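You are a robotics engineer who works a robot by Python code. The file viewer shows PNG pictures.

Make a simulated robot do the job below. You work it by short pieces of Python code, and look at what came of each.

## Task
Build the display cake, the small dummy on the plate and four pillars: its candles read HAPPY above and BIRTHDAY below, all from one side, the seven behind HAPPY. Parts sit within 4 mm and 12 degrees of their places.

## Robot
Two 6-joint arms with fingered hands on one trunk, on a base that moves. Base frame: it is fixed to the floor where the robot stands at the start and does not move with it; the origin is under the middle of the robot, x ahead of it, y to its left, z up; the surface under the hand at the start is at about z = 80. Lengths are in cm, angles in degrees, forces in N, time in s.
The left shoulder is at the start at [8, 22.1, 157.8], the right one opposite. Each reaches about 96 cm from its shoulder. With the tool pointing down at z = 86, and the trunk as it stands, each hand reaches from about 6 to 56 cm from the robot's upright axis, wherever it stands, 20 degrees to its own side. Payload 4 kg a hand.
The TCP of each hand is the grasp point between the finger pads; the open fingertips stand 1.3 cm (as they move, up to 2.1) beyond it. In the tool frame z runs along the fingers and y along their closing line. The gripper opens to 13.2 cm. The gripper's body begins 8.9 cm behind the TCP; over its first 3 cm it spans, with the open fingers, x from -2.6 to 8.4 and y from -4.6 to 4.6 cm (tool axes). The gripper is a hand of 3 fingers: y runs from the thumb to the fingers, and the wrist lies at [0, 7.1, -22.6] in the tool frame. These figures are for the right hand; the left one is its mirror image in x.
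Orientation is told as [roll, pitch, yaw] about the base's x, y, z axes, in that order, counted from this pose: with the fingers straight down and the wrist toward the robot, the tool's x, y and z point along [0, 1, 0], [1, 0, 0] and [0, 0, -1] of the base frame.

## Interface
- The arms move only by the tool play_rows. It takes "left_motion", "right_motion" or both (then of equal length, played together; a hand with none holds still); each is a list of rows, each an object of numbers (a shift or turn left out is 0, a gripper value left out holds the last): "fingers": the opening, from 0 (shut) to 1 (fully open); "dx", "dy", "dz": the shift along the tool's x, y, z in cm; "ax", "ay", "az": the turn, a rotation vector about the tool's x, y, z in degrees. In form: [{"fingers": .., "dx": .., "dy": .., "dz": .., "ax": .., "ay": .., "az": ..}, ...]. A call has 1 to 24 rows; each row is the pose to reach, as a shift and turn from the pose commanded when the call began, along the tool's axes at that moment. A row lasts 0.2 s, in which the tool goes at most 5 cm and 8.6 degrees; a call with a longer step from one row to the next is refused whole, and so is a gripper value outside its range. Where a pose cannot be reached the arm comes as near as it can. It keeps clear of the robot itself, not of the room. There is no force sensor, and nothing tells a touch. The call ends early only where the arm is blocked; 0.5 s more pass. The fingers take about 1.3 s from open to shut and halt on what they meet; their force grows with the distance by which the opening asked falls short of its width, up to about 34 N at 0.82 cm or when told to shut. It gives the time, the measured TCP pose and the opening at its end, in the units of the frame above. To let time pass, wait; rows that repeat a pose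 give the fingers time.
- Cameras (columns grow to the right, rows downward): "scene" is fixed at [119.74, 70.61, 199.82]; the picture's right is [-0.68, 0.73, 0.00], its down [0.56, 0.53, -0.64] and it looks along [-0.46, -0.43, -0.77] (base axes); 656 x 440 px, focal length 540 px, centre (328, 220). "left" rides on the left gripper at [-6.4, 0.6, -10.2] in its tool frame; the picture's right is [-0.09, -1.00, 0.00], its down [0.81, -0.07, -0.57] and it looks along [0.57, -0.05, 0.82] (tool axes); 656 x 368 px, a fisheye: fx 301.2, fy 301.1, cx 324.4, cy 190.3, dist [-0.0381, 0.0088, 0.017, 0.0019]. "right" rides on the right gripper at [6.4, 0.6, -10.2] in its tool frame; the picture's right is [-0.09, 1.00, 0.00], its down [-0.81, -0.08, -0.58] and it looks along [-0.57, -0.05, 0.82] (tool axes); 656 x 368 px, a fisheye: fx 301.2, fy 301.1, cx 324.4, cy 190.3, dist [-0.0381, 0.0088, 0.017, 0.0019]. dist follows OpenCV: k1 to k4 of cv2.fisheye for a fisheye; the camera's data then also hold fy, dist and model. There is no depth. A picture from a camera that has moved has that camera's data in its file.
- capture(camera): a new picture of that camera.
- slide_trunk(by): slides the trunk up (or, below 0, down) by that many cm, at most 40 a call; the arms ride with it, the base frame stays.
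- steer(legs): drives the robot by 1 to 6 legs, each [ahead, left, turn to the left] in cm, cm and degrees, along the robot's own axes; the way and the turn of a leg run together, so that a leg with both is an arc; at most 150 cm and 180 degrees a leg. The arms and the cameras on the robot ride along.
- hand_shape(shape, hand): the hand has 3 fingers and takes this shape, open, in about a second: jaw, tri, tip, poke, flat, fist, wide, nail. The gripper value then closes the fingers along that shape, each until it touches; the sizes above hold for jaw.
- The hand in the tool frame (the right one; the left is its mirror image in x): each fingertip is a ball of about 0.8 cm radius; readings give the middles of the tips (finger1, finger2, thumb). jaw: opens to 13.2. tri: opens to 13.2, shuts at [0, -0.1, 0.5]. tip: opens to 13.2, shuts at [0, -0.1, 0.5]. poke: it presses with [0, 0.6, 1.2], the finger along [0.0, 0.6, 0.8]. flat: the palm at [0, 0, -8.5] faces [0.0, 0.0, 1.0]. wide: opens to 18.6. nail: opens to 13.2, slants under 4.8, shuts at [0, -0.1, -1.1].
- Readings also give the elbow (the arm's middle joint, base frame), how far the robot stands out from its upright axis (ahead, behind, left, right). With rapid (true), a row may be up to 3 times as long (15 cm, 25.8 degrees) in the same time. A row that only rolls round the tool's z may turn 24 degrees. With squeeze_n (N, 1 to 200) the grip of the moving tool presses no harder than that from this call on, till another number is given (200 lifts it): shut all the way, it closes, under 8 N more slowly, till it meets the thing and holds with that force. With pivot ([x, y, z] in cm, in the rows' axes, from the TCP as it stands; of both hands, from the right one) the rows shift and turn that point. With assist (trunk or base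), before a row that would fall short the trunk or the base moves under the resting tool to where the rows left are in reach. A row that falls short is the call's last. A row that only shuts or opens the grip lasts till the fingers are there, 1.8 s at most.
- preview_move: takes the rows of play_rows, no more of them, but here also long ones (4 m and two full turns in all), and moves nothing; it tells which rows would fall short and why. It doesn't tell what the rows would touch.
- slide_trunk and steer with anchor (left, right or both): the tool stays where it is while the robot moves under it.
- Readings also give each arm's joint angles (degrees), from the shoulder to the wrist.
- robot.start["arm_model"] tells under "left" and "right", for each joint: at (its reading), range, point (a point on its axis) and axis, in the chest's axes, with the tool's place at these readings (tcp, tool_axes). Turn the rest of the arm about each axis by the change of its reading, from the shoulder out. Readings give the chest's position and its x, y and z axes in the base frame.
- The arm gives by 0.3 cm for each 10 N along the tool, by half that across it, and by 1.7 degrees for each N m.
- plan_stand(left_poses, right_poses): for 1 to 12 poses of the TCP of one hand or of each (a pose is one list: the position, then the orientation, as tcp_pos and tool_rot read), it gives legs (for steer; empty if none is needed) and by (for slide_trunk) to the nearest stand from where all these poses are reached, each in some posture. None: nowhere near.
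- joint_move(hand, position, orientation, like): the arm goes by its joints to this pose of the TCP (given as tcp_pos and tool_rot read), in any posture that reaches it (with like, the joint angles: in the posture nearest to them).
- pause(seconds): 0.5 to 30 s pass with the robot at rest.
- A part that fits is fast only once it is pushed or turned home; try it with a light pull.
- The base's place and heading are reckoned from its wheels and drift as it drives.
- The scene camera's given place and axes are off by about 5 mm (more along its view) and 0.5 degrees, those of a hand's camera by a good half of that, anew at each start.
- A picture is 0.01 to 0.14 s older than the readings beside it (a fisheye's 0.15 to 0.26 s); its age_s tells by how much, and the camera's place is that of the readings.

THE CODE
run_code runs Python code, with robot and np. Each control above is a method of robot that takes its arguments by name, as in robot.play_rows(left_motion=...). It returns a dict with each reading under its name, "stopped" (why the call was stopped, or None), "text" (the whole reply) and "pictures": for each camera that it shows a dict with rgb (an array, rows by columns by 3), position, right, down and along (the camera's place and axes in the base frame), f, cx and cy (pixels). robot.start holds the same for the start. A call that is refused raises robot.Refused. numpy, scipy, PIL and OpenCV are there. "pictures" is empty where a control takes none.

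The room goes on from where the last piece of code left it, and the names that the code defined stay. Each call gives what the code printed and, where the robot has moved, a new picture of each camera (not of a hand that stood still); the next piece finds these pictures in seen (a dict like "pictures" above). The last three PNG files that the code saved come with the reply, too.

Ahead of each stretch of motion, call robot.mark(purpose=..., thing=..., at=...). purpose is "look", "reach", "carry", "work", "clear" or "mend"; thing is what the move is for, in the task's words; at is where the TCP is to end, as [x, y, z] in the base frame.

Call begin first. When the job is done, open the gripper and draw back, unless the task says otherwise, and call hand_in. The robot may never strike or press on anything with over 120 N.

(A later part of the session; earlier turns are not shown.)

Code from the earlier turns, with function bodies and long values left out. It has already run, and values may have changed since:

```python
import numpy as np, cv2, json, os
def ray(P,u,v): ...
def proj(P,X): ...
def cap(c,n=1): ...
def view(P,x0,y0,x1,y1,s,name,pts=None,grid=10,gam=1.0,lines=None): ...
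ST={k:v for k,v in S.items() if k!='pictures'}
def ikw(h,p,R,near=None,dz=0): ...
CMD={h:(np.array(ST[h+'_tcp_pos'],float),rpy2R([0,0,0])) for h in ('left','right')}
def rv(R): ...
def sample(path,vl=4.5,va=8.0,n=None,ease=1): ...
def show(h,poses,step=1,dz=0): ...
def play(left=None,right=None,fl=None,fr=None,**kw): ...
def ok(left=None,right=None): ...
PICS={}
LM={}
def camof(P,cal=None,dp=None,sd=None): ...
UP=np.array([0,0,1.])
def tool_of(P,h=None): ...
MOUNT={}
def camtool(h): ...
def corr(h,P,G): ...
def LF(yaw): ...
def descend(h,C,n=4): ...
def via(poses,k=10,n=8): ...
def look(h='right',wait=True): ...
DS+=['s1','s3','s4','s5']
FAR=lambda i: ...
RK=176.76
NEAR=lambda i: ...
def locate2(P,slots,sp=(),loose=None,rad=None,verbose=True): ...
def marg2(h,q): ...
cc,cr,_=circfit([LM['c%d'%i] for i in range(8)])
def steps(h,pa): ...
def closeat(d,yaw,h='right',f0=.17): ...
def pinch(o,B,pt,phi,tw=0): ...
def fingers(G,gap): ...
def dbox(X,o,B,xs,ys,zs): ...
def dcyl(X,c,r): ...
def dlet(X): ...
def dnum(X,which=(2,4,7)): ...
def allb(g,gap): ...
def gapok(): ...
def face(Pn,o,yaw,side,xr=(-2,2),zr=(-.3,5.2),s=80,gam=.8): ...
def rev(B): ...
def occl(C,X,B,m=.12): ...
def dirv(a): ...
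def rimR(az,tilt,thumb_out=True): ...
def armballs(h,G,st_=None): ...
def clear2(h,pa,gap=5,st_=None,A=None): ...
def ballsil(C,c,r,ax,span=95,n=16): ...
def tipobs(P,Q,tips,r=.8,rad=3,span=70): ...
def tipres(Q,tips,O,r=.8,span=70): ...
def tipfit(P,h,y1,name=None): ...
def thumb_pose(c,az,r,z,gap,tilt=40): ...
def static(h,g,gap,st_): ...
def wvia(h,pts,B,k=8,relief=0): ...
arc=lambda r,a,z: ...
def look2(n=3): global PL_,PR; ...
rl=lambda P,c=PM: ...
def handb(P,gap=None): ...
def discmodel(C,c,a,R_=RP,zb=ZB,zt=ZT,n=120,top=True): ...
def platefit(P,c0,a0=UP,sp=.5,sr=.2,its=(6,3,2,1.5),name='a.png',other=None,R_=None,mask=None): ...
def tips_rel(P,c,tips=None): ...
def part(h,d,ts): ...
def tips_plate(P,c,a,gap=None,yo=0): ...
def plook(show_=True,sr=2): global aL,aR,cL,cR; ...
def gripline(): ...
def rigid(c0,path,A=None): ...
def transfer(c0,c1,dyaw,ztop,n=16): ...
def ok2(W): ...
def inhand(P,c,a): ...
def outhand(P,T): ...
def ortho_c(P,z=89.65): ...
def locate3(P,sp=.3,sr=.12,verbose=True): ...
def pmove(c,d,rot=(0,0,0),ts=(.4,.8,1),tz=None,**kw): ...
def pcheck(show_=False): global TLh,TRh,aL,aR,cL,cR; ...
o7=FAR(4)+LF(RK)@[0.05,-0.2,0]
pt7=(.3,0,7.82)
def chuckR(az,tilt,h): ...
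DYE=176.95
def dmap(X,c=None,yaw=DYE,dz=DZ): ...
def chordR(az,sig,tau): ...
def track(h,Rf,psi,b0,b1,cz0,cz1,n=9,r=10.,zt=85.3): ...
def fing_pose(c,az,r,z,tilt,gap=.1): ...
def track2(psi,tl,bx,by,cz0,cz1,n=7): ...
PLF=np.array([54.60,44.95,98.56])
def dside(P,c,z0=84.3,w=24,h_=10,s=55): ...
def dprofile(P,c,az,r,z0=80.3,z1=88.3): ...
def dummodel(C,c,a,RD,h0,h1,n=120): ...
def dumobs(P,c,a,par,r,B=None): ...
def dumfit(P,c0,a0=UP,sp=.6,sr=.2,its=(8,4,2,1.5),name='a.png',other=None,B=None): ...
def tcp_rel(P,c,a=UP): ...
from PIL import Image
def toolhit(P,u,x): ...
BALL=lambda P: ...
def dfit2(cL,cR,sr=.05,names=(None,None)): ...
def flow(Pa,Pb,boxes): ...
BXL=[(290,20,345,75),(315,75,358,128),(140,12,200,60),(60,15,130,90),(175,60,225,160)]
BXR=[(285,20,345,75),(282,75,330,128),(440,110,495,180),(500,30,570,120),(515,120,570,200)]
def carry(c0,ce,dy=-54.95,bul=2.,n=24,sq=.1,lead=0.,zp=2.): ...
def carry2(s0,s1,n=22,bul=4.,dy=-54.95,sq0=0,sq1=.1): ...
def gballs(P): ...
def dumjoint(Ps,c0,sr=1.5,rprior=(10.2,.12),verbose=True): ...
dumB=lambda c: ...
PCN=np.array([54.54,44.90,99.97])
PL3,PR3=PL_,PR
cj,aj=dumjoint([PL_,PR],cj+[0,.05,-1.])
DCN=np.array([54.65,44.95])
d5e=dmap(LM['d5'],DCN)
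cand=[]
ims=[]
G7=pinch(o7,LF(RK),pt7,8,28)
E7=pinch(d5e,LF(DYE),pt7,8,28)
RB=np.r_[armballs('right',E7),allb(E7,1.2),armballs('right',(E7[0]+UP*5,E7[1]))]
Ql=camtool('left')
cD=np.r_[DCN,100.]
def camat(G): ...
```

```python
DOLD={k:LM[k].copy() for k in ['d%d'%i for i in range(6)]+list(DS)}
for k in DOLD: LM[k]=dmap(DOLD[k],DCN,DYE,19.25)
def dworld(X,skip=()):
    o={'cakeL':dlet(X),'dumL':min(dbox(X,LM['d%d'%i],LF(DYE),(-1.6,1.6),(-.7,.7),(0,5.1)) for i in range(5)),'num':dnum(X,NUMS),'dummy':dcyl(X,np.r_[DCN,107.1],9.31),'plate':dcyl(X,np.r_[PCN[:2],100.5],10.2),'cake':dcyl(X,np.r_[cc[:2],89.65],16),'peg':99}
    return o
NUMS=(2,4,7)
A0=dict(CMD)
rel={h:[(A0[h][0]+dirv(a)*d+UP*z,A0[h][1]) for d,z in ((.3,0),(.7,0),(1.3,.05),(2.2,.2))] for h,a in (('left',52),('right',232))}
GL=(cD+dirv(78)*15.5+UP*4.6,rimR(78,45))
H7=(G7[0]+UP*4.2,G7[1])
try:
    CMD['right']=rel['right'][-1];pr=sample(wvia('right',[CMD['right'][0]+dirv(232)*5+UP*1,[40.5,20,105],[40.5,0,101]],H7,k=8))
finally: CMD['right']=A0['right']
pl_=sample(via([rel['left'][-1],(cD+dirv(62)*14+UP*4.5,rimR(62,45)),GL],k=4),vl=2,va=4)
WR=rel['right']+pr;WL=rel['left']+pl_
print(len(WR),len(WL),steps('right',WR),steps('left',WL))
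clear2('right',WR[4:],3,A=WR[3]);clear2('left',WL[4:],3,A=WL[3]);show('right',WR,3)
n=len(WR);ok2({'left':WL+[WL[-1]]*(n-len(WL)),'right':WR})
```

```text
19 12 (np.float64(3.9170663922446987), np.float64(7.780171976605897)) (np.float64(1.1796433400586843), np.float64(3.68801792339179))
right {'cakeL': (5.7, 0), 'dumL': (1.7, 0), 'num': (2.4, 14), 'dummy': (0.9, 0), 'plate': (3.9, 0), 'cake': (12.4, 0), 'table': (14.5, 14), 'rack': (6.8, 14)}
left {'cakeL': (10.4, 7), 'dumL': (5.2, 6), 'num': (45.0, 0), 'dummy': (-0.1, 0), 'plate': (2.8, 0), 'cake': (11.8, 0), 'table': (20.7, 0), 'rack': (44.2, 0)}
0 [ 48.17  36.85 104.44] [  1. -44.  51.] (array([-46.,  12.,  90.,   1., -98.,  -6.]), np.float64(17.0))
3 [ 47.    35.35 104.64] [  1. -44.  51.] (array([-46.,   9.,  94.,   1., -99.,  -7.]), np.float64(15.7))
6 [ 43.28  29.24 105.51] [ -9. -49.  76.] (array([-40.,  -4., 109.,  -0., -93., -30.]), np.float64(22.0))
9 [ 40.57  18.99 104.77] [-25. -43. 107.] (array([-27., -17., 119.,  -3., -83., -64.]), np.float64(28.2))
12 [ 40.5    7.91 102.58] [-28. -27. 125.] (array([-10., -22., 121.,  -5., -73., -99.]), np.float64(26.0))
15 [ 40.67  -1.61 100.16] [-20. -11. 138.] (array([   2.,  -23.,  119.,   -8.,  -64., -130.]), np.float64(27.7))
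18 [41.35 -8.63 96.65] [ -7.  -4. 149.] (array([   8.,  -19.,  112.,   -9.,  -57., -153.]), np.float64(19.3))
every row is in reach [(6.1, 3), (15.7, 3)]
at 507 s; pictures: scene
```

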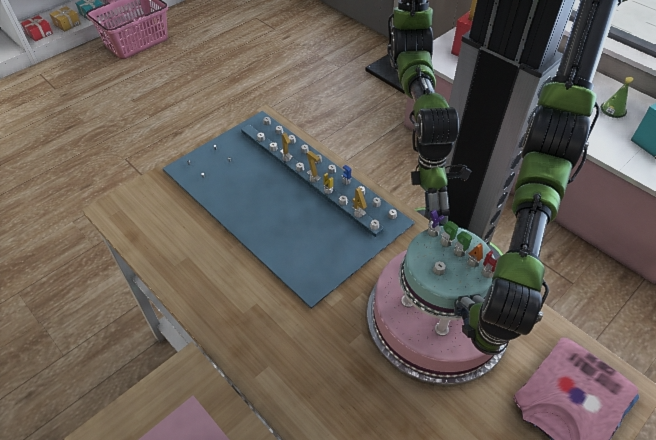

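```python
robot.mark(purpose='clear',thing='small dummy',at=[float(x) for x in rel['right'][-1][0]])
play(left=rel['left'],right=rel['right'])
look2()
for P in (PL_,PR): locate3(P)
cj,aj=dumjoint([PL_,PR],cj,rprior=None)
cj0,_=dumjoint([PL_,PR],cj,sr=.05,rprior=None)
pL=platefit(PL_,PLF,sp=.15,sr=.1,its=(3,2,1.5),other=np.r_[dumB(cj),gballs(PL_)],name='a.png')
pR=platefit(PR,PLF,sp=.15,sr=.1,its=(3,2,1.5),other=np.r_[dumB(cj),gballs(PR)],name='b.png')
view(cap('scene',4),380,200,520,350,7,'c.png')
```

```text
left t 509.1 at [ 61.85  54.46 104.04] [-0.7, -46.4, -127.5] err [ 0.04  0.24 -0.14] [-0.3  -0.05 -0.26] gap 0.0 q [  22.   46.   34.    3.  -85. -150.] chest [2.7, 18.2, 158.2]
right t 509.1 at [ 46.78  35.21 104.91] [0.9, -43.8, 51.4] err [-0.22 -0.14  0.27] [-0.2  -0.1   0.05] gap 0.0 q [ -46.    8.   96.    1. -100.   -6.] chest [2.7, 18.2, 158.2]
L188 marks 36 rms 0.14 DP [ 0.1   0.09 -0.14  0.02 -0.01 -0.24] sd [0.04 0.04 0.03]
  res R189 m114 [-0.25 -0.84]
R189 marks 28 rms 0.16 DP [ 0.15  0.21 -0.25  0.08  0.02  0.  ] sd [0.04 0.05 0.04]
joint [ 54.72  45.   100.03] tilt [-0.69 -0.37] bias [-0.2   0.37] sd [0.05 0.07 0.01 0.28 0.36] cost 6.7
left r 11.85 z 3.70 az 52.6 [  -0.7  -46.3 -127.6]
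right r 12.32 z 4.69 az 231.3 [  1.  -43.8  51.4]
joint [ 54.59  44.92 100.03] tilt [-0.02 -0.01] bias [-0.05  0.13] sd [0.01 0.01 0.01 0.05 0.05] cost 7.5
left r 11.95 z 3.84 az 52.3 [  -0.7  -46.3 -127.6]
right r 12.24 z 4.54 az 231.5 [  1.  -43.8  51.4]
L188 plate [54.5  44.95 98.59] tilt [-0.01 -0.  ] sd [0.05 0.09 0.12 0.1  0.1 ] [(13, 0.02), (0, None), (3, 0.02)] rms 0.11
R189 plate [54.55 44.87 98.53] tilt [ 0. -0.] sd [0.07 0.06 0.11 0.1  0.1 ] [(12, 0.01), (0, None), (13, -0.14)] rms 0.17
at 512 s; pictures: scene, right, left, a.png, b.png, c.png
```

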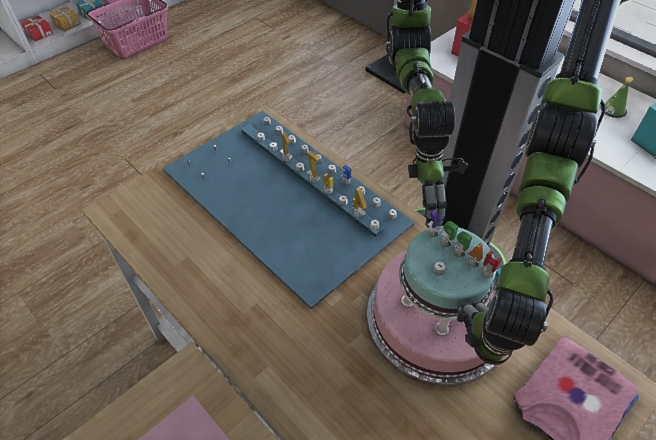

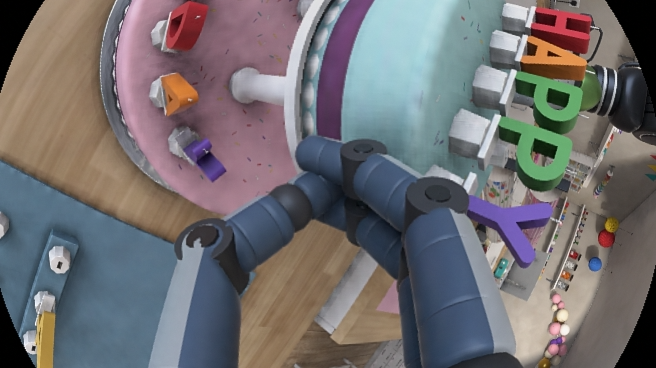

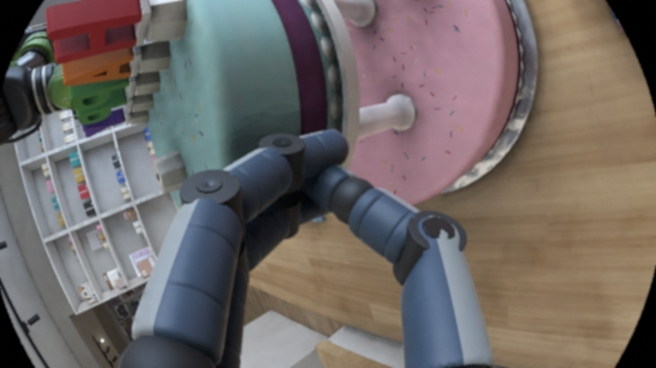

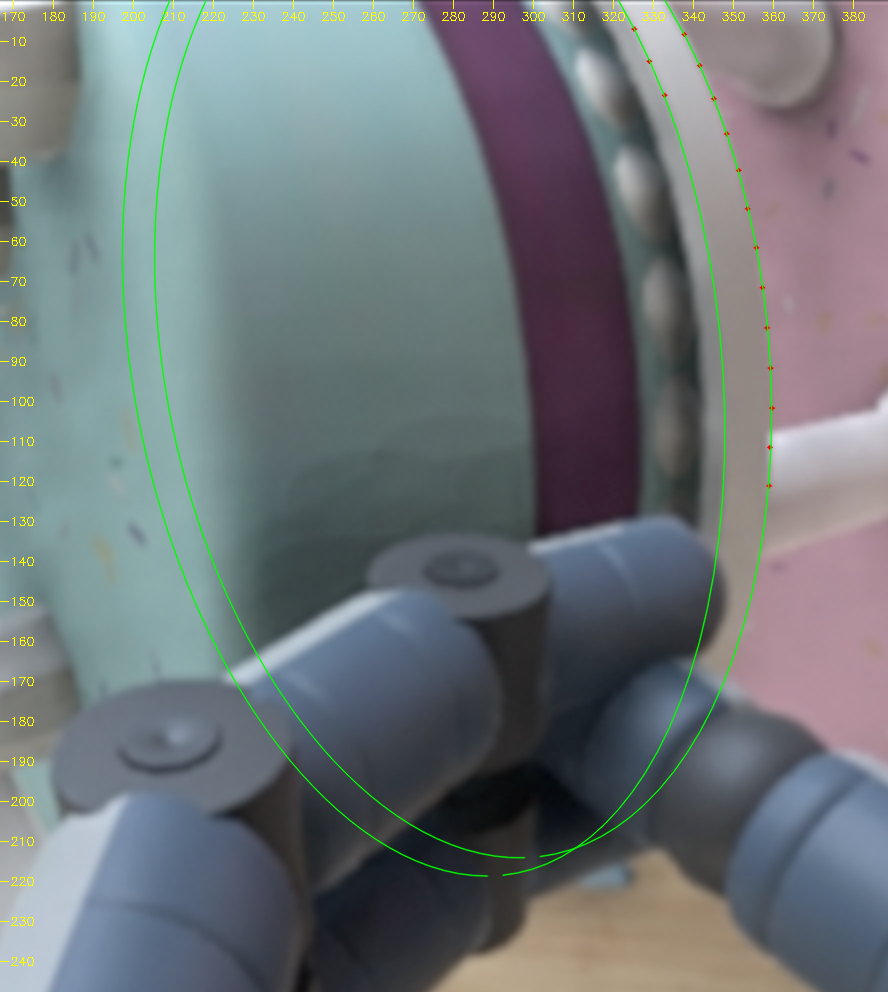

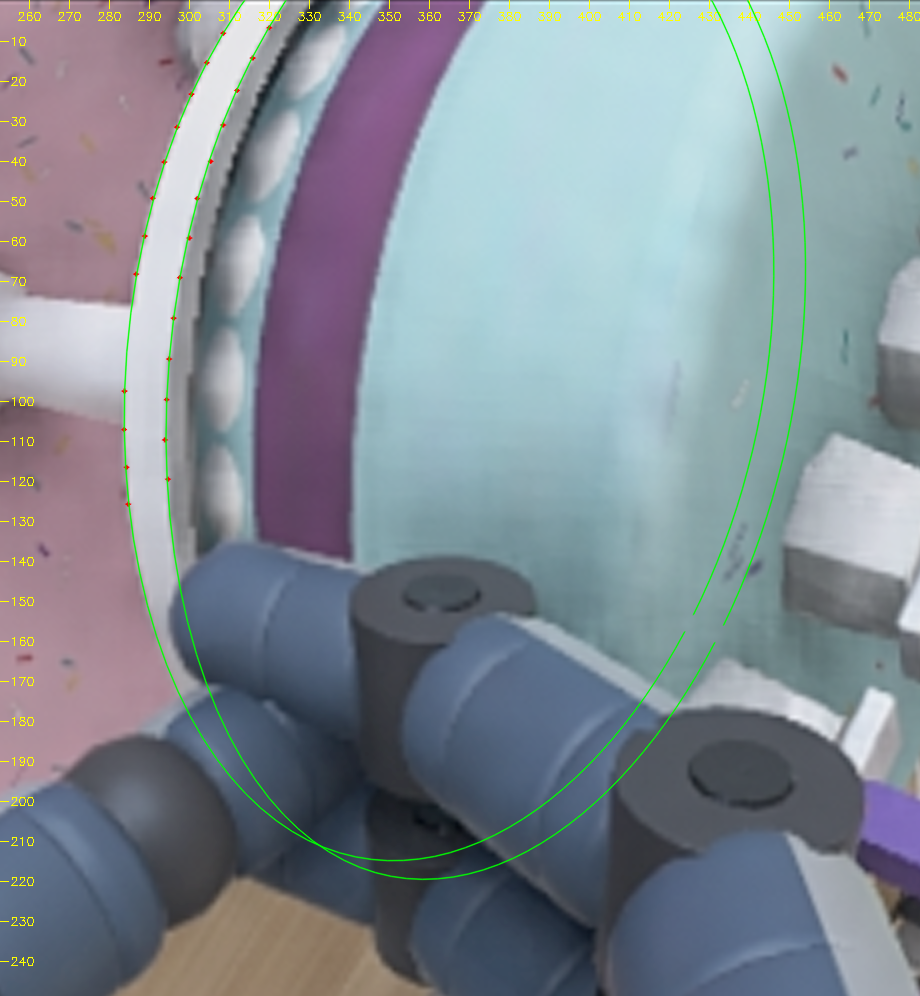

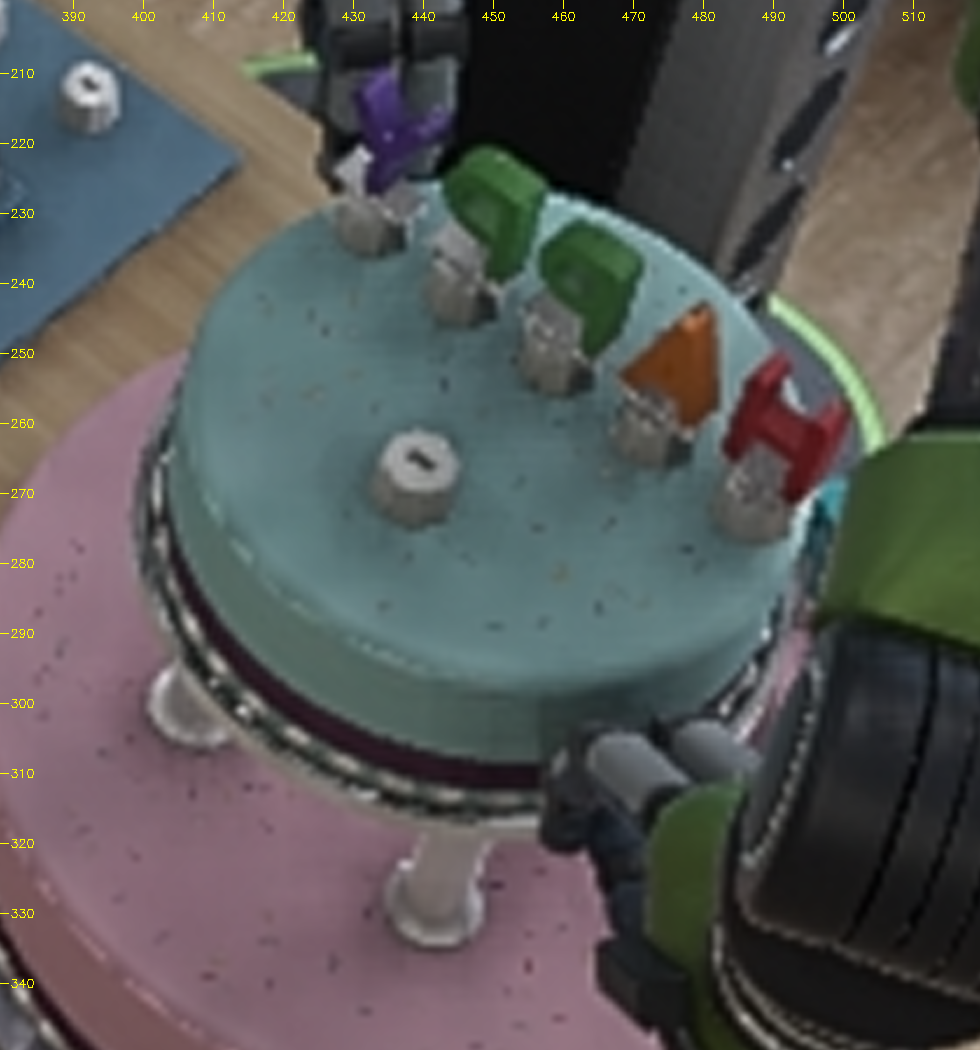

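```python
DCN=np.array([54.59,44.92])
for k in DOLD: LM[k]=dmap(DOLD[k],DCN,DYE,19.25)
n=len(pr);WL=pl_+[pl_[-1]]*(n-len(pl_))
fr=[0,0,0,.05,.1,.15,.2]+[.24]*(n-7);fl=[0]*5+[.06,.12,.18,.24]+[.28]*(n-9)
if ok2({'left':WL,'right':pr}):
    robot.mark(purpose='reach',thing='seven candle',at=[float(x) for x in G7[0]])
    play(left=WL,right=pr,fl=fl,fr=fr)
    look2();P=PR;LAST=P
    Q=camof(P);X=np.array([FAR(i) for i in range(9)]+[NEAR(i) for i in range(10)]);u=proj(Q,X);print(u.round(0))
    view(P,0,0,656,368,2,'a.png',pts=u,grid=50)
```

```text
every row is in reach [(7.3, 0), (16.5, 0)]
left t 518.2 at [ 57.88  60.36 104.5 ] [-0.1, -44.9, -101.9] err [ 0.01  0.25 -0.1 ] [0.11 0.05 0.03] gap 3.62 q [  33.   34.   57.    4.  -94. -134.] chest [2.71, 18.02, 158.2]
right t 518.2 at [41.25 -8.88 96.62] [-7.0, -3.9, 149.1] err [-0.1  -0.25 -0.03] [0.02 0.17 0.11] gap 3.25 q [   9.  -20.  113.   -8.  -57. -154.] chest [2.71, 18.02, 158.2]
[[  99. -172.]
 [ 155. -108.]
 [ 209.  -48.]
 [ 262.   15.]
 [ 312.   78.]
 [ 353.  134.]
 [ 384.  180.]
 [ 407.  214.]
 [ 424.  240.]
 [ 132. -326.]
 [ 193. -246.]
 [ 249. -174.]
 [ 301. -107.]
 [ 349.  -41.]
 [ 391.   25.]
 [ 422.   85.]
 [ 445.  135.]
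 [ 460.  174.]
 [ 471.  205.]]
at 519 s; pictures: scene, right, left, a.png
```

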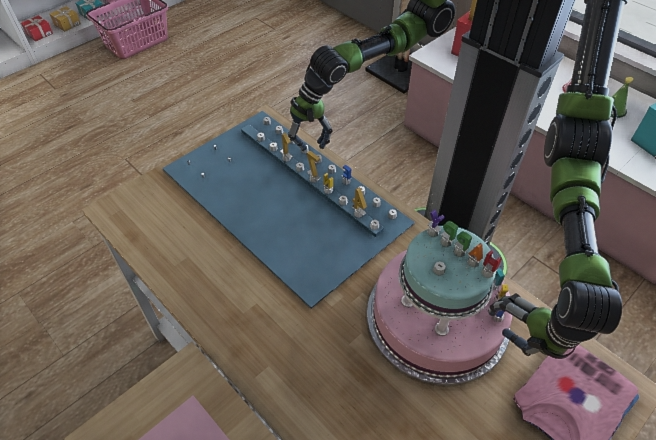

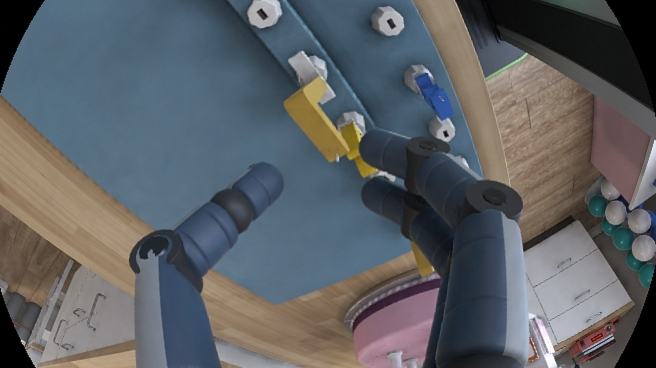

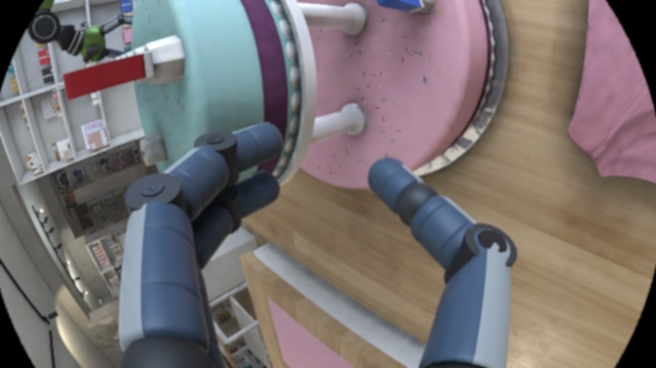

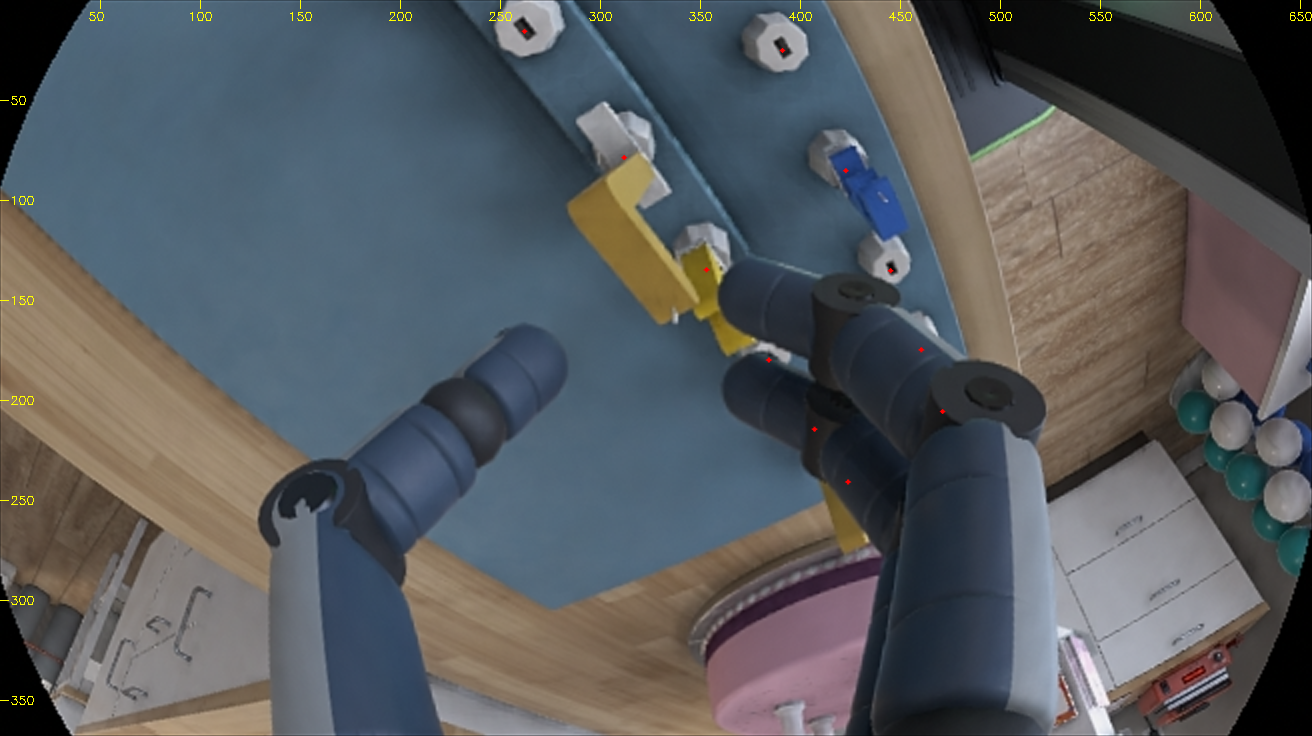

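```python
LM['f3']=FAR(3);LM['n5']=NEAR(5);LM['n7']=NEAR(7)
locate2(P,['f3','n5','n7'],[],.25)
def model7(t=.6):
    a=np.radians(np.arange(-90,91,30));
    prof=[(-1.78-.52*np.cos(x),7.83+.52*np.sin(x)) for x in a]+[(1.68+.52*np.sin(x),7.83+.52*np.cos(x)) for x in np.radians([0,30,60,90,107])]+[(-.03,.5),(-1.12,.5),(.95,7.31),(-1.78,7.31)]
    L=[[(x,s*t,z) for x,z in prof] for s in (1,-1)]
    L+=[[(x*2.2,y*.645,z) for x,y in ((1,1),(1,-1),(-1,-1),(-1,1),(1,1))] for z in (0,.3)]
    return [np.array(l) for l in L]
def draw7(P,o,B,name,box=None,s=8,Q=None):
    Q=Q or camof(P);L=[proj(Q,o+l@B.T) for l in model7()];u=np.vstack(L)
    if box is None: box=(*(u.min(0)-14),*(u.max(0)+14))
    im=np.hstack([view(P,*box,s,None,gam=.8,lines=L),view(P,*box,s,None,gam=.8)]);Image.fromarray(im).save(name)
draw7(P,o7,LF(RK),'a.png');print(FAR(4),o7)
```

```text
R191 specks 0 marks 3 rms 0.04 DP [ 0.06  0.09  0.04 -0.02 -0.02 -0.13] sd [0.09 0.07 0.07]
[41.32 -8.77 84.13] [41.12 -8.81 84.13]
at 519 s; pictures: a.png
```

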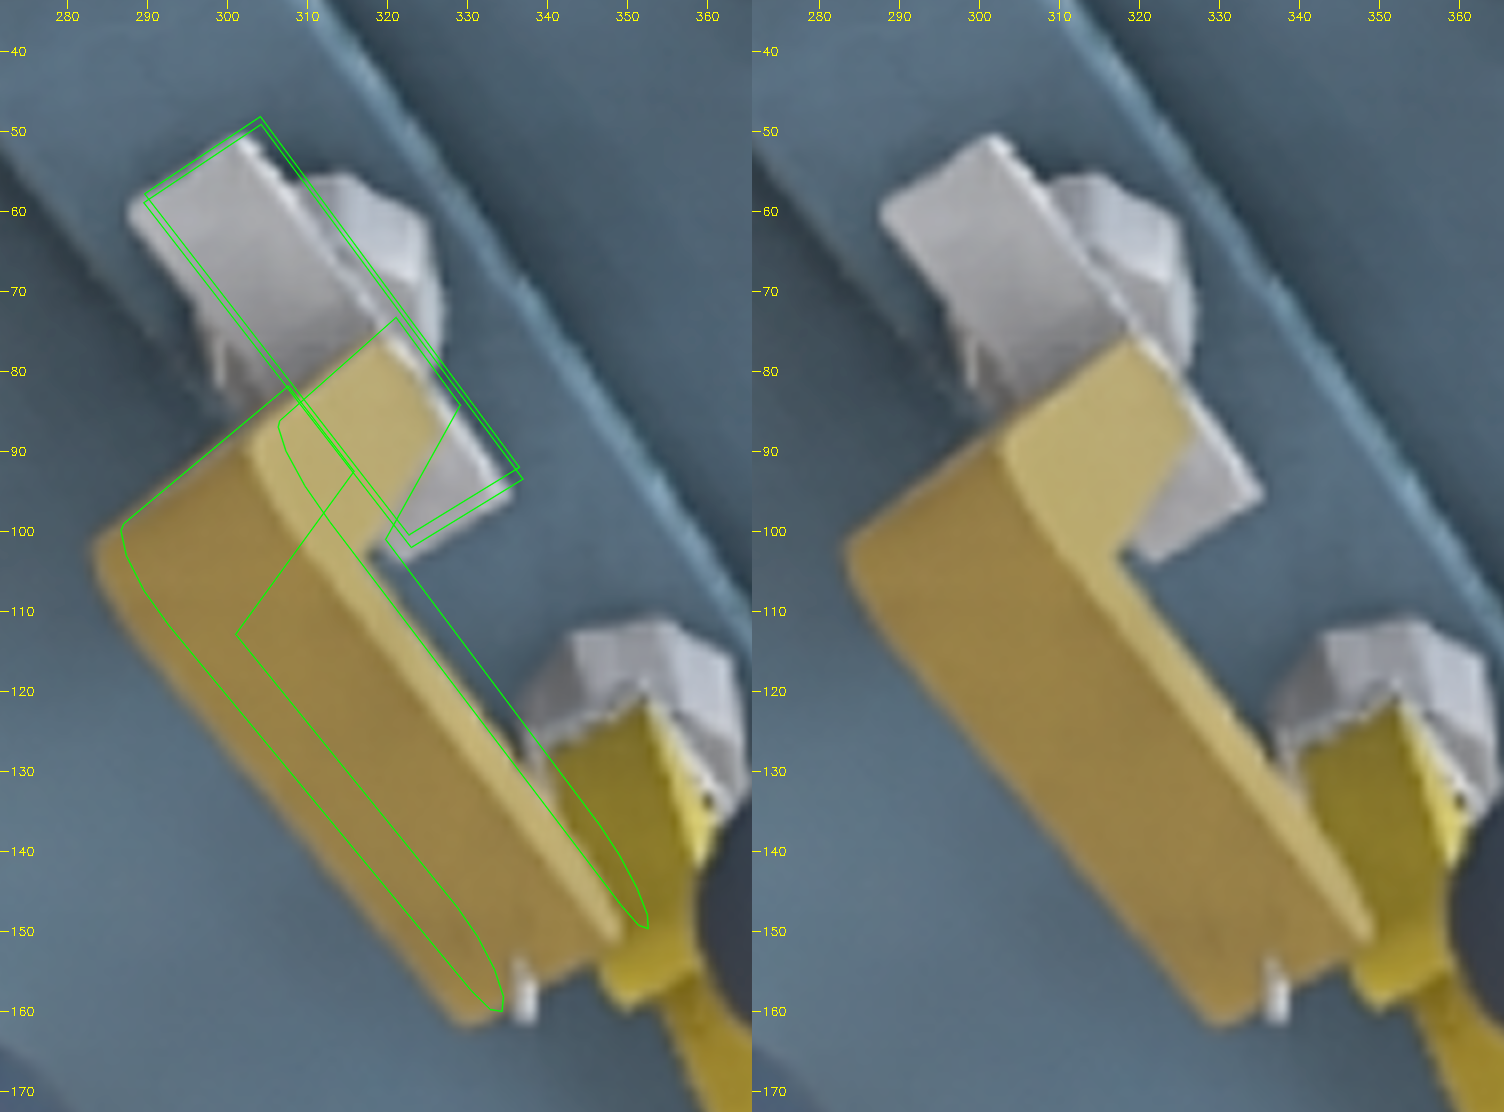

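```python
for n,Pp in PICS.items():
    if Pp['cam']=='right' and 'tips' in Pp and Pp['tips'] is not None:
        t=np.array(Pp['tips'])
        if t.shape==(3,3) and t[0,1]<1.7 and int(''.join(c for c in n if c.isdigit()) or 0)<150: print(n,t.round(2).tolist(),np.linalg.norm(t[0]-t[2]).round(2))
```

```text
R4 [[1.16, 1.13, 0.49], [-1.17, 1.09, 0.48], [-0.02, -1.29, 0.44]] 2.69
R5 [[1.17, 1.14, 0.51], [-1.17, 1.09, 0.48], [-0.04, -1.17, 0.3]] 2.62
R6 [[1.17, 1.14, 0.51], [-1.17, 1.09, 0.48], [-0.04, -1.17, 0.3]] 2.62
R7 [[1.17, 1.14, 0.51], [-1.17, 1.09, 0.48], [-0.04, -1.17, 0.3]] 2.62
R8 [[1.17, 1.14, 0.51], [-1.17, 0.93, 0.51], [-0.04, -1.17, 0.3]] 2.62
R9 [[1.17, 1.14, 0.51], [-1.19, 1.06, 0.58], [-0.04, -1.17, 0.3]] 2.62
R11 [[1.21, 1.28, 0.51], [-1.19, 1.1, 0.5], [0.0, -1.43, 0.43]] 2.97
R12 [[1.1, 1.17, 0.56], [-1.19, 1.07, 0.63], [-0.05, -1.3, 0.4]] 2.73
R13 [[1.1, 1.17, 0.56], [-1.19, 1.07, 0.63], [-0.05, -1.3, 0.4]] 2.73
R14 [[1.1, 1.17, 0.56], [-1.19, 1.07, 0.63], [-0.05, -1.3, 0.4]] 2.73
R15 [[1.1, 1.17, 0.56], [-1.24, 1.07, 0.48], [-0.05, -1.3, 0.4]] 2.73
R21 [[1.16, 1.17, 0.53], [-1.25, 1.2, 0.49], [0.0, -1.35, 0.32]] 2.78
R22 [[1.16, 1.17, 0.53], [-1.25, 1.2, 0.49], [0.0, -1.35, 0.32]] 2.78
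R23 [[1.19, 1.08, 0.51], [-1.25, 1.2, 0.49], [0.03, -1.33, 0.39]] 2.68
R24 [[1.19, 1.08, 0.51], [-1.25, 1.2, 0.49], [0.03, -1.33, 0.39]] 2.68
R26 [[1.24, 1.01, 0.51], [-1.11, 1.13, 0.51], [-0.01, -1.32, 0.4]] 2.65
R27 [[1.24, 1.01, 0.51], [-1.11, 1.13, 0.51], [-0.04, -1.3, 0.3]] 2.65
R28 [[1.24, 1.01, 0.51], [-1.16, 1.03, 0.45], [0.01, -1.34, 0.4]] 2.65
R29 [[1.24, 1.01, 0.51], [-1.16, 1.03, 0.45], [0.01, -1.34, 0.4]] 2.65
R30 [[1.24, 1.01, 0.51], [-1.16, 1.03, 0.45], [0.01, -1.34, 0.4]] 2.65
R32 [[1.2, 1.23, 0.42], [-1.25, 1.09, 0.46], [0.02, -1.34, 0.4]] 2.83
R33 [[1.2, 1.23, 0.42], [-1.21, 1.09, 0.38], [0.01, -1.19, 0.2]] 2.71
R34 [[1.25, 1.22, 0.42], [-1.22, 1.14, 0.55], [0.02, -1.44, 0.34]] 2.93
R35 [[1.25, 1.22, 0.42], [-1.22, 1.14, 0.55], [0.02, -1.44, 0.34]] 2.93
R37 [[1.2, 1.26, 0.57], [-1.23, 1.27, 0.45], [-0.1, -1.2, 0.3]] 2.8
R38 [[1.16, 1.19, 0.49], [-1.23, 1.27, 0.45], [-0.1, -1.2, 0.3]] 2.71
R39 [[1.16, 1.19, 0.49], [-1.15, 1.24, 0.52], [-0.05, -1.31, 0.46]] 2.78
R40 [[1.16, 1.19, 0.49], [-1.15, 1.24, 0.52], [-0.05, -1.31, 0.46]] 2.78
R42 [[1.16, 1.27, 0.51], [-1.2, 1.21, 0.44], [0.01, -1.33, 0.35]] 2.85
R43 [[1.16, 1.27, 0.51], [-1.2, 1.21, 0.44], [-0.01, -1.36, 0.42]] 2.88
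R44 [[1.16, 1.27, 0.51], [-1.2, 1.21, 0.44], [-0.01, -1.36, 0.42]] 2.88
R45 [[1.16, 1.27, 0.51], [-1.2, 1.21, 0.44], [-0.01, -1.36, 0.42]] 2.88
R48 [[1.13, 1.18, 0.58], [-1.29, 1.23, 0.43], [0.01, -1.25, 0.29]] 2.69
R49 [[1.13, 1.18, 0.58], [-1.22, 1.13, 0.48], [0.02, -1.24, 0.38]] 2.67
R50 [[1.13, 1.18, 0.58], [-1.22, 1.13, 0.48], [0.02, -1.24, 0.38]] 2.67
R51 [[1.24, 1.12, 0.44], [-1.22, 1.13, 0.48], [0.02, -1.24, 0.38]] 2.66
R52 [[1.24, 1.12, 0.44], [-1.22, 1.13, 0.48], [0.02, -1.24, 0.38]] 2.66
R55 [[1.24, 1.15, 0.51], [-1.26, 1.17, 0.48], [-0.03, -1.28, 0.35]] 2.75
R56 [[1.2, 1.0, 0.39], [-1.19, 0.92, 0.52], [-0.01, -1.14, 0.42]] 2.46
R57 [[1.2, 1.0, 0.39], [-1.19, 0.92, 0.52], [-0.01, -1.14, 0.42]] 2.46
R58 [[1.2, 1.0, 0.39], [-1.19, 0.92, 0.52], [-0.01, -1.14, 0.42]] 2.46
R59 [[1.18, 1.09, 0.5], [-1.19, 0.92, 0.52], [-0.01, -1.14, 0.42]] 2.53
R63 [[1.21, 1.08, 0.49], [-1.21, 1.19, 0.31], [0.0, -1.32, 0.37]] 2.69
R64 [[1.21, 1.08, 0.49], [-1.21, 1.19, 0.31], [0.0, -1.32, 0.37]] 2.69
R65 [[1.15, 0.25, 0.39], [-1.24, 0.41, 0.37], [0.04, -0.36, 0.22]] 1.28
R66 [[1.15, 0.25, 0.39], [-1.24, 0.41, 0.37], [0.04, -0.36, 0.22]] 1.28
R70 [[1.25, 1.28, 0.49], [-1.19, 1.27, 0.48], [0.07, -1.17, 0.38]] 2.72
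R71 [[1.25, 1.28, 0.49], [-1.19, 1.27, 0.48], [0.07, -1.17, 0.38]] 2.72
R75 [[1.26, 1.39, 0.63], [-1.18, 0.37, 0.31], [-0.02, -0.92, 0.3]] 2.66
R76 [[1.26, 1.16, 0.64], [-1.18, 0.37, 0.31], [0.0, -0.93, 0.41]] 2.45
R77 [[1.26, 1.16, 0.64], [-1.18, 0.37, 0.31], [0.0, -0.93, 0.41]] 2.45
R78 [[1.26, 1.16, 0.64], [-1.18, 0.37, 0.31], [0.0, -0.93, 0.41]] 2.45
R82 [[1.19, 1.22, 0.62], [-1.21, 0.29, 0.35], [-0.05, -1.01, 0.32]] 2.57
R83 [[1.21, 1.12, 0.61], [-1.25, 0.08, 0.35], [-0.05, -1.01, 0.32]] 2.49
R84 [[1.21, 1.12, 0.61], [-1.25, 0.08, 0.35], [-0.05, -1.01, 0.32]] 2.49
R85 [[1.21, 1.12, 0.61], [-1.21, 0.28, 0.17], [-0.05, -1.01, 0.32]] 2.49
R89 [[1.19, 1.06, 0.55], [-1.26, 1.16, 0.61], [-0.02, -1.21, 0.4]] 2.58
R90 [[1.19, 1.06, 0.55], [-1.17, 0.98, 0.57], [-0.02, -1.21, 0.4]] 2.58
R91 [[1.19, 1.06, 0.55], [-1.17, 1.07, 0.48], [-0.02, -1.21, 0.4]] 2.58
R92 [[1.28, 1.0, 0.51], [-1.17, 1.07, 0.48], [-0.02, -1.21, 0.4]] 2.57
R93 [[1.28, 1.0, 0.51], [-1.17, 1.07, 0.48], [-0.02, -1.21, 0.4]] 2.57
R97 [[1.11, 1.25, 0.54], [-1.22, 1.15, 0.54], [0.09, -1.23, 0.36]] 2.69
R99 [[1.11, 1.25, 0.54], [-1.22, 1.15, 0.54], [-0.06, -1.28, 0.38]] 2.79
R100 [[1.11, 1.25, 0.54], [-1.22, 1.15, 0.54], [-0.06, -1.28, 0.38]] 2.79
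R101 [[1.11, 1.25, 0.54], [-1.22, 1.15, 0.54], [-0.06, -1.28, 0.38]] 2.79
R105 [[1.2, 1.34, 0.53], [-1.17, 1.46, 0.45], [0.08, -1.5, 0.35]] 3.06
R106 [[1.27, 0.92, 0.26], [-1.13, 1.58, 0.5], [-0.03, -1.4, 0.33]] 2.66
R107 [[1.27, 0.92, 0.26], [-1.13, 1.58, 0.5], [-0.03, -1.4, 0.33]] 2.66
R109 [[1.25, 1.48, 0.52], [-1.19, 1.67, 0.45], [-0.07, -1.42, 0.38]] 3.19
R110 [[1.25, 1.48, 0.52], [-1.19, 1.67, 0.45], [-0.07, -1.42, 0.38]] 3.19
R111 [[1.25, 1.48, 0.52], [-1.19, 1.67, 0.45], [-0.07, -1.42, 0.38]] 3.19
R112 [[1.23, 1.42, 0.34], [-1.18, 1.54, 0.41], [-0.07, -1.42, 0.38]] 3.12
R113 [[1.23, 1.42, 0.34], [-1.18, 1.54, 0.41], [-0.07, -1.42, 0.38]] 3.12
R114 [[1.23, 1.42, 0.34], [-1.18, 1.54, 0.41], [-0.07, -1.42, 0.38]] 3.12
R118 [[1.23, 1.42, 0.56], [-1.22, 1.43, 0.43], [-0.01, -1.32, 0.27]] 3.02
R119 [[1.23, 1.42, 0.56], [-1.22, 1.43, 0.43], [-0.01, -1.32, 0.27]] 3.02
R120 [[1.16, 1.32, 0.39], [-1.22, 1.43, 0.43], [-0.01, -1.32, 0.27]] 2.89
R121 [[1.16, 1.32, 0.39], [-1.22, 1.43, 0.43], [-0.01, -1.32, 0.27]] 2.89
R122 [[1.16, 1.32, 0.39], [-1.22, 1.43, 0.43], [-0.01, -1.32, 0.27]] 2.89
R126 [[1.11, 1.49, 0.44], [-1.2, 1.28, 0.54], [-0.04, -1.55, 0.29]] 3.25
R127 [[1.11, 1.49, 0.44], [-1.2, 1.28, 0.54], [0.02, -1.39, 0.32]] 3.08
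R128 [[1.11, 1.49, 0.44], [-1.2, 1.28, 0.54], [0.02, -1.39, 0.32]] 3.08
R129 [[1.11, 1.49, 0.44], [-1.2, 1.28, 0.54], [0.02, -1.39, 0.32]] 3.08
R133 [[1.16, 1.41, 0.49], [-1.18, 1.54, 0.53], [0.0, -1.4, 0.29]] 3.05
R134 [[1.24, 1.41, 0.38], [-1.15, 1.39, 0.43], [0.0, -1.4, 0.29]] 3.07
R135 [[1.24, 1.41, 0.38], [-1.19, 1.33, 0.49], [0.0, -1.4, 0.29]] 3.07
R136 [[1.24, 1.41, 0.38], [-1.19, 1.33, 0.49], [0.0, -1.4, 0.29]] 3.07
R143 [[1.25, 1.62, 0.44], [-1.21, 1.59, 0.45], [-0.02, -1.73, 0.32]] 3.58
R145 [[1.2, 1.19, 0.54], [-1.13, 1.22, 0.61], [0.01, -1.29, 0.28]] 2.76
R147 [[1.17, 1.01, 0.47], [-1.18, 0.9, 0.46], [0.04, -1.21, 0.29]] 2.5
R149 [[1.17, 1.01, 0.47], [-1.18, 0.9, 0.46], [0.04, -1.21, 0.29]] 2.5
at 519 s; pictures: none, as the robot has not moved
```

```python
Q=camof(P);B=LF(RK)
def planehit(Q,u,o,B,ax,val):
    C=B.T@(Q['position']-o);d=B.T@ray(Q,*u);return C+d*(val-C[ax])/d[ax]
px=lambda a,b:np.array([280+(a-67)/8,40+(b-51)/8])
o=FAR(4)
for nm,u in (('base br',px(127,209)),('base fr',px(238,137)),('base fl',px(507,490)),('base bl',px(403,563))):
    print(nm,planehit(Q,u,o,B,2,.4))
for nm,u,y in (('stem foot R',px(379,338),-.6),('stem foot L',px(446,428),-.6),('inner corner',px(365,555),-.6),('bar L tip',px(618,940),-.6),('bar R',px(250,445),-.6),('bar R back',px(93,548),.6)):
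    print(nm,planehit(Q,u,o,B,1,y))
for nm,u in (('top back mid',px(270,800)),('top front mid',px(430,720)),('wick base',px(518,962))): print(nm,planehit(Q,u,o,B,2,8.35))
draw7(P,o+B@[-.03,-.02,0],B,'a.png')
```

```text
base br [2.3  0.58 0.4 ]
base fr [ 2.28 -0.62  0.4 ]
base fl [-2.13 -0.67  0.4 ]
base bl [-2.22  0.58  0.4 ]
stem foot R [ 0.02 -0.6   0.79]
stem foot L [-1.11 -0.6   0.76]
inner corner [ 0.92 -0.6   7.18]
bar L tip [-2.09 -0.6   8.18]
bar R [ 2.26 -0.6   7.87]
bar R back [2.26 0.6  7.87]
top back mid [0.31 0.63 8.35]
top front mid [ 0.2  -0.53  8.35]
wick base [-1.73  0.01  8.35]
at 519 s; pictures: a.png
```

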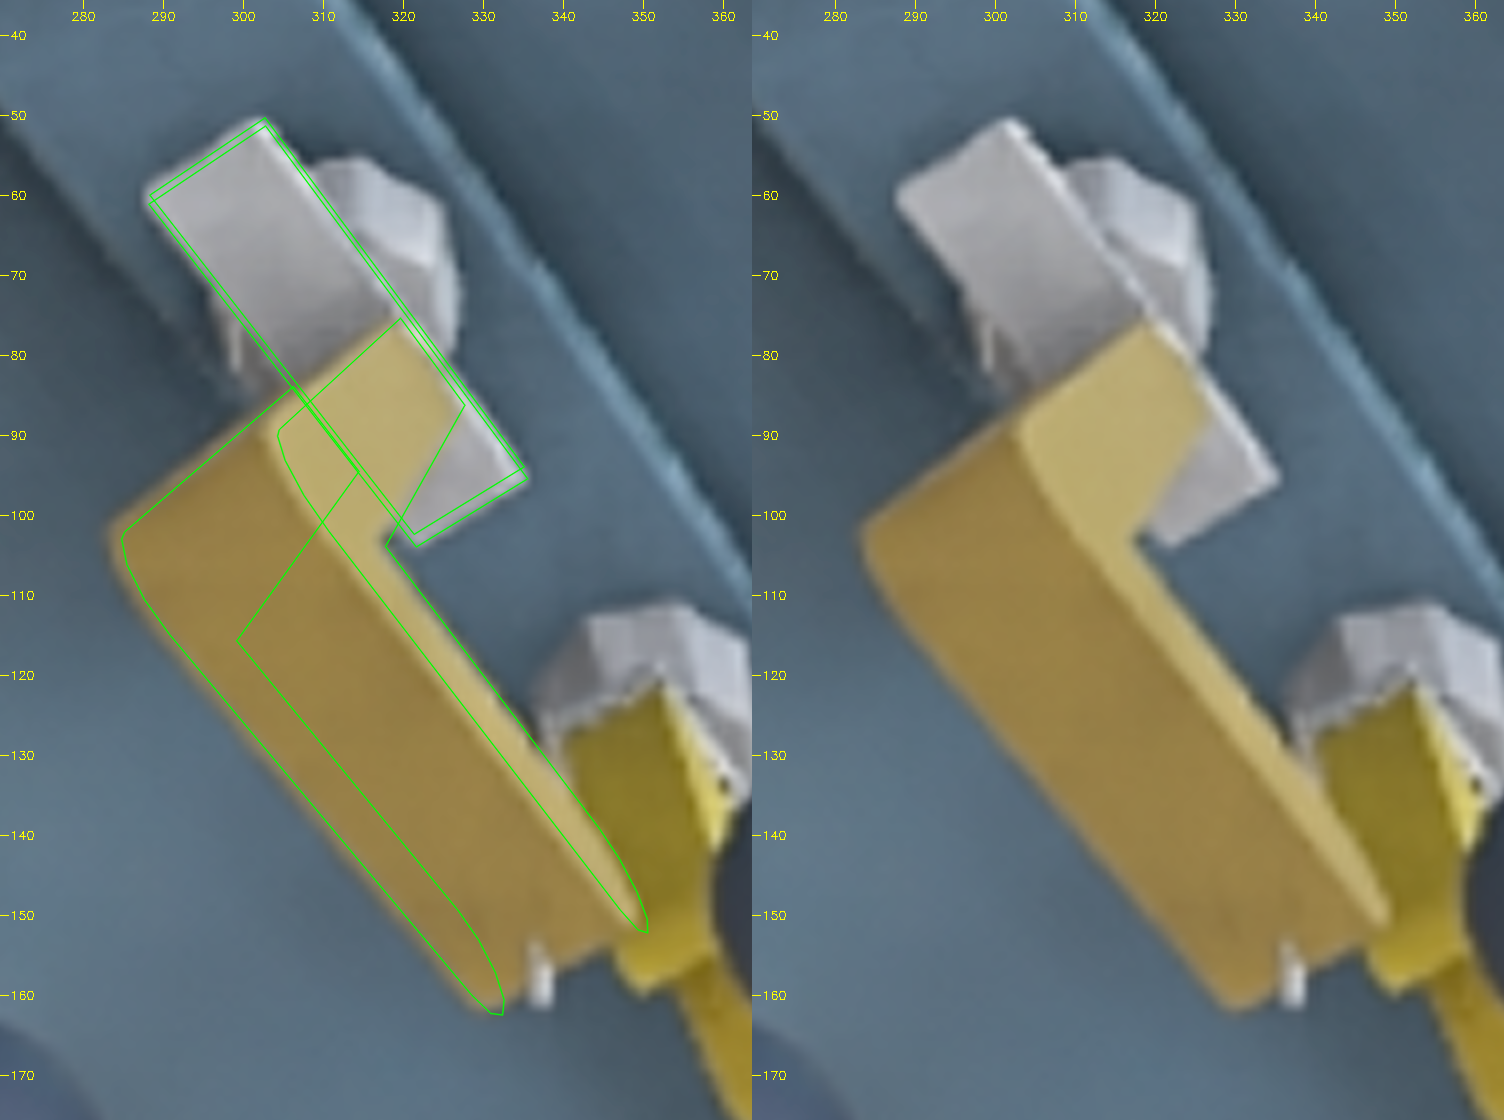

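```python
o7=FAR(4)+B@[.03,.02,0];pt7=(-1.25,0,7.75)
G7=pinch(o7,B,pt7,9,28)
C=corr('right',P,G7);pa=descend('right',C)
E7=pinch(LM['d5'],LF(DYE),pt7,9,28);show('right',[E7,(E7[0]+UP*5,E7[1])])
if ok(right=pa):
    robot.mark(purpose='reach',thing='seven candle',at=[float(x) for x in C[0]])
    play(right=pa,fr=.22,squeeze_n=8)
    P=look();LAST=P;locate2(P,['f3','n5','n7'],[],.15)
    def tipsin(P,o,B):
        p,R=tool_of(P);return np.array([B.T@(p+R@t-o) for t in np.array(ST['right_fingertips'])])
    print(tipsin(P,o7,B));p,R=tool_of(P);print('centre',B.T@(p+R@[.6,-.07,.42]-o7),'rot err',rv(R@G7[1].T))
    draw7(P,o7,B,'a.png',s=5)
```

```text
0 [ 58.9   46.42 117.02] [ -8.  -4. 149.] (array([-51.,  52.,  47., -34., -86., -98.]), np.float64(29.1))
1 [ 58.9   46.42 122.02] [ -8.  -4. 149.] (array([ -51.,   54.,   52.,  -34.,  -92., -102.]), np.float64(23.2))
right 6 rows (21.8, 0) every row is in reach
right t 520.1 at [41.46 -6.94 92.69] [-7.9, -4.2, 149.1] err [-0.15 -0.18  0.23] [-0.06  0.14  0.01] gap 2.79 q [   6.  -19.  105.  -11.  -51. -148.] chest [2.72, 18.03, 158.2]
R192 specks 0 marks 2 rms 0.05 DP [ 0.03  0.04 -0.01 -0.01 -0.01 -0.08] sd [0.05 0.04 0.07]
[[-1.96 -2.42  7.82]
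 [-4.11 -1.22  8.05]
 [-0.72  2.26  7.84]]
centre [-1.35 -0.04  7.88] rot err [-0.02  0.06 -0.02]
at 521 s; pictures: scene, right, a.png
```

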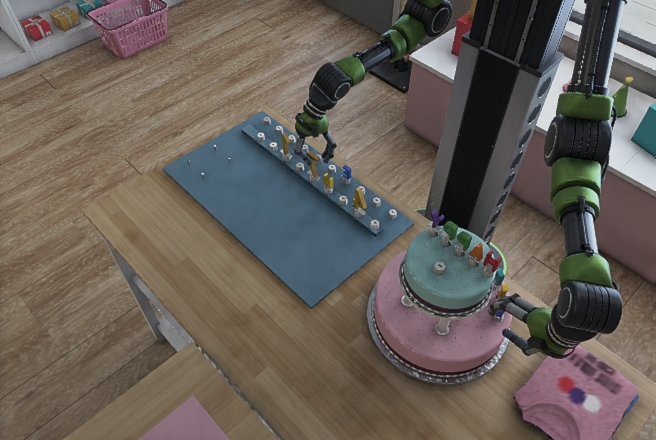

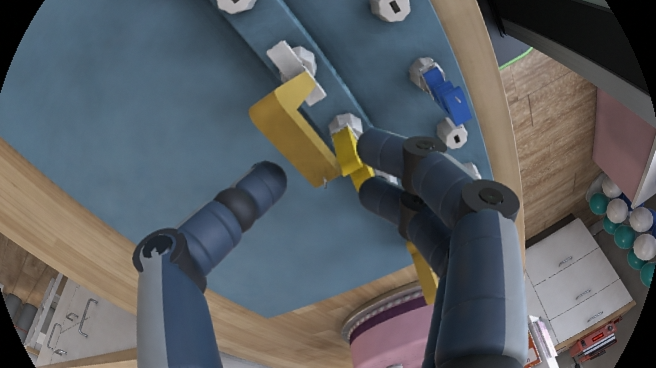

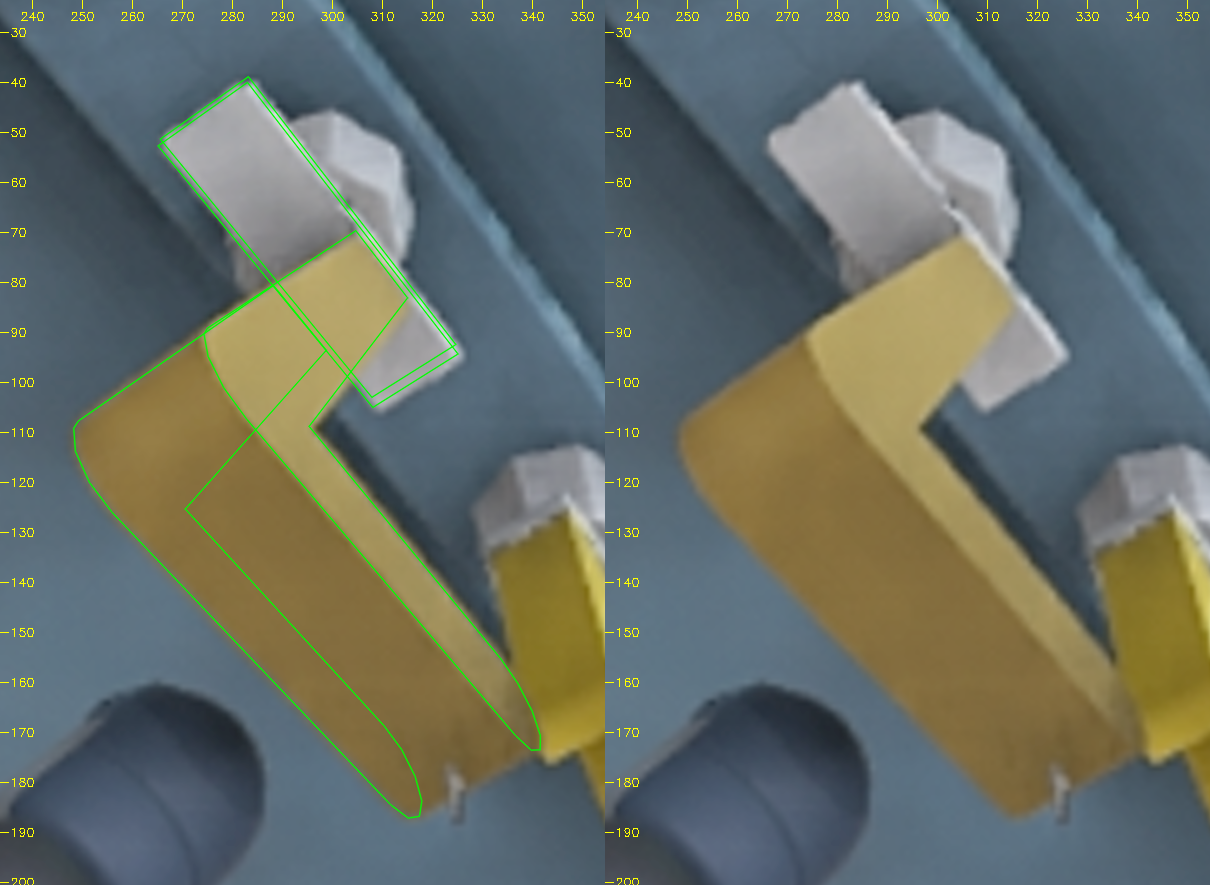

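```python
Pp=P
closeat([.06,.03,-.13],RK)
P=look();LAST=P;locate2(P,['f3','n5','n7'],[],.1);gapok()
print(tipsin(P,o7,B));draw7(P,o7,B,'a.png',s=5,box=(235,25,370,225))
```

```text
right t 523.0 at [41.44 -7.14 92.43] [-7.9, -4.2, 149.0] err [-0.19 -0.32  0.1 ] [-0.06  0.14 -0.09] gap 0.5 q [   6.  -19.  105.  -11.  -50. -148.] chest [2.72, 18.03, 158.2]
[[1.22, 1.21, 0.52], [-1.18, 0.47, 0.49], [-0.03, -1.27, 0.34]]
R193 specks 0 marks 2 rms 0.08 DP [ 0.17  0.16  0.04  0.05 -0.05 -0.08] sd [0.04 0.03 0.05]
pinch span 2.45
[[-1.3  -1.29  7.55]
 [-3.02  0.43  7.97]
 [-1.36  1.15  7.79]]
at 523 s; pictures: scene, right, a.png
```

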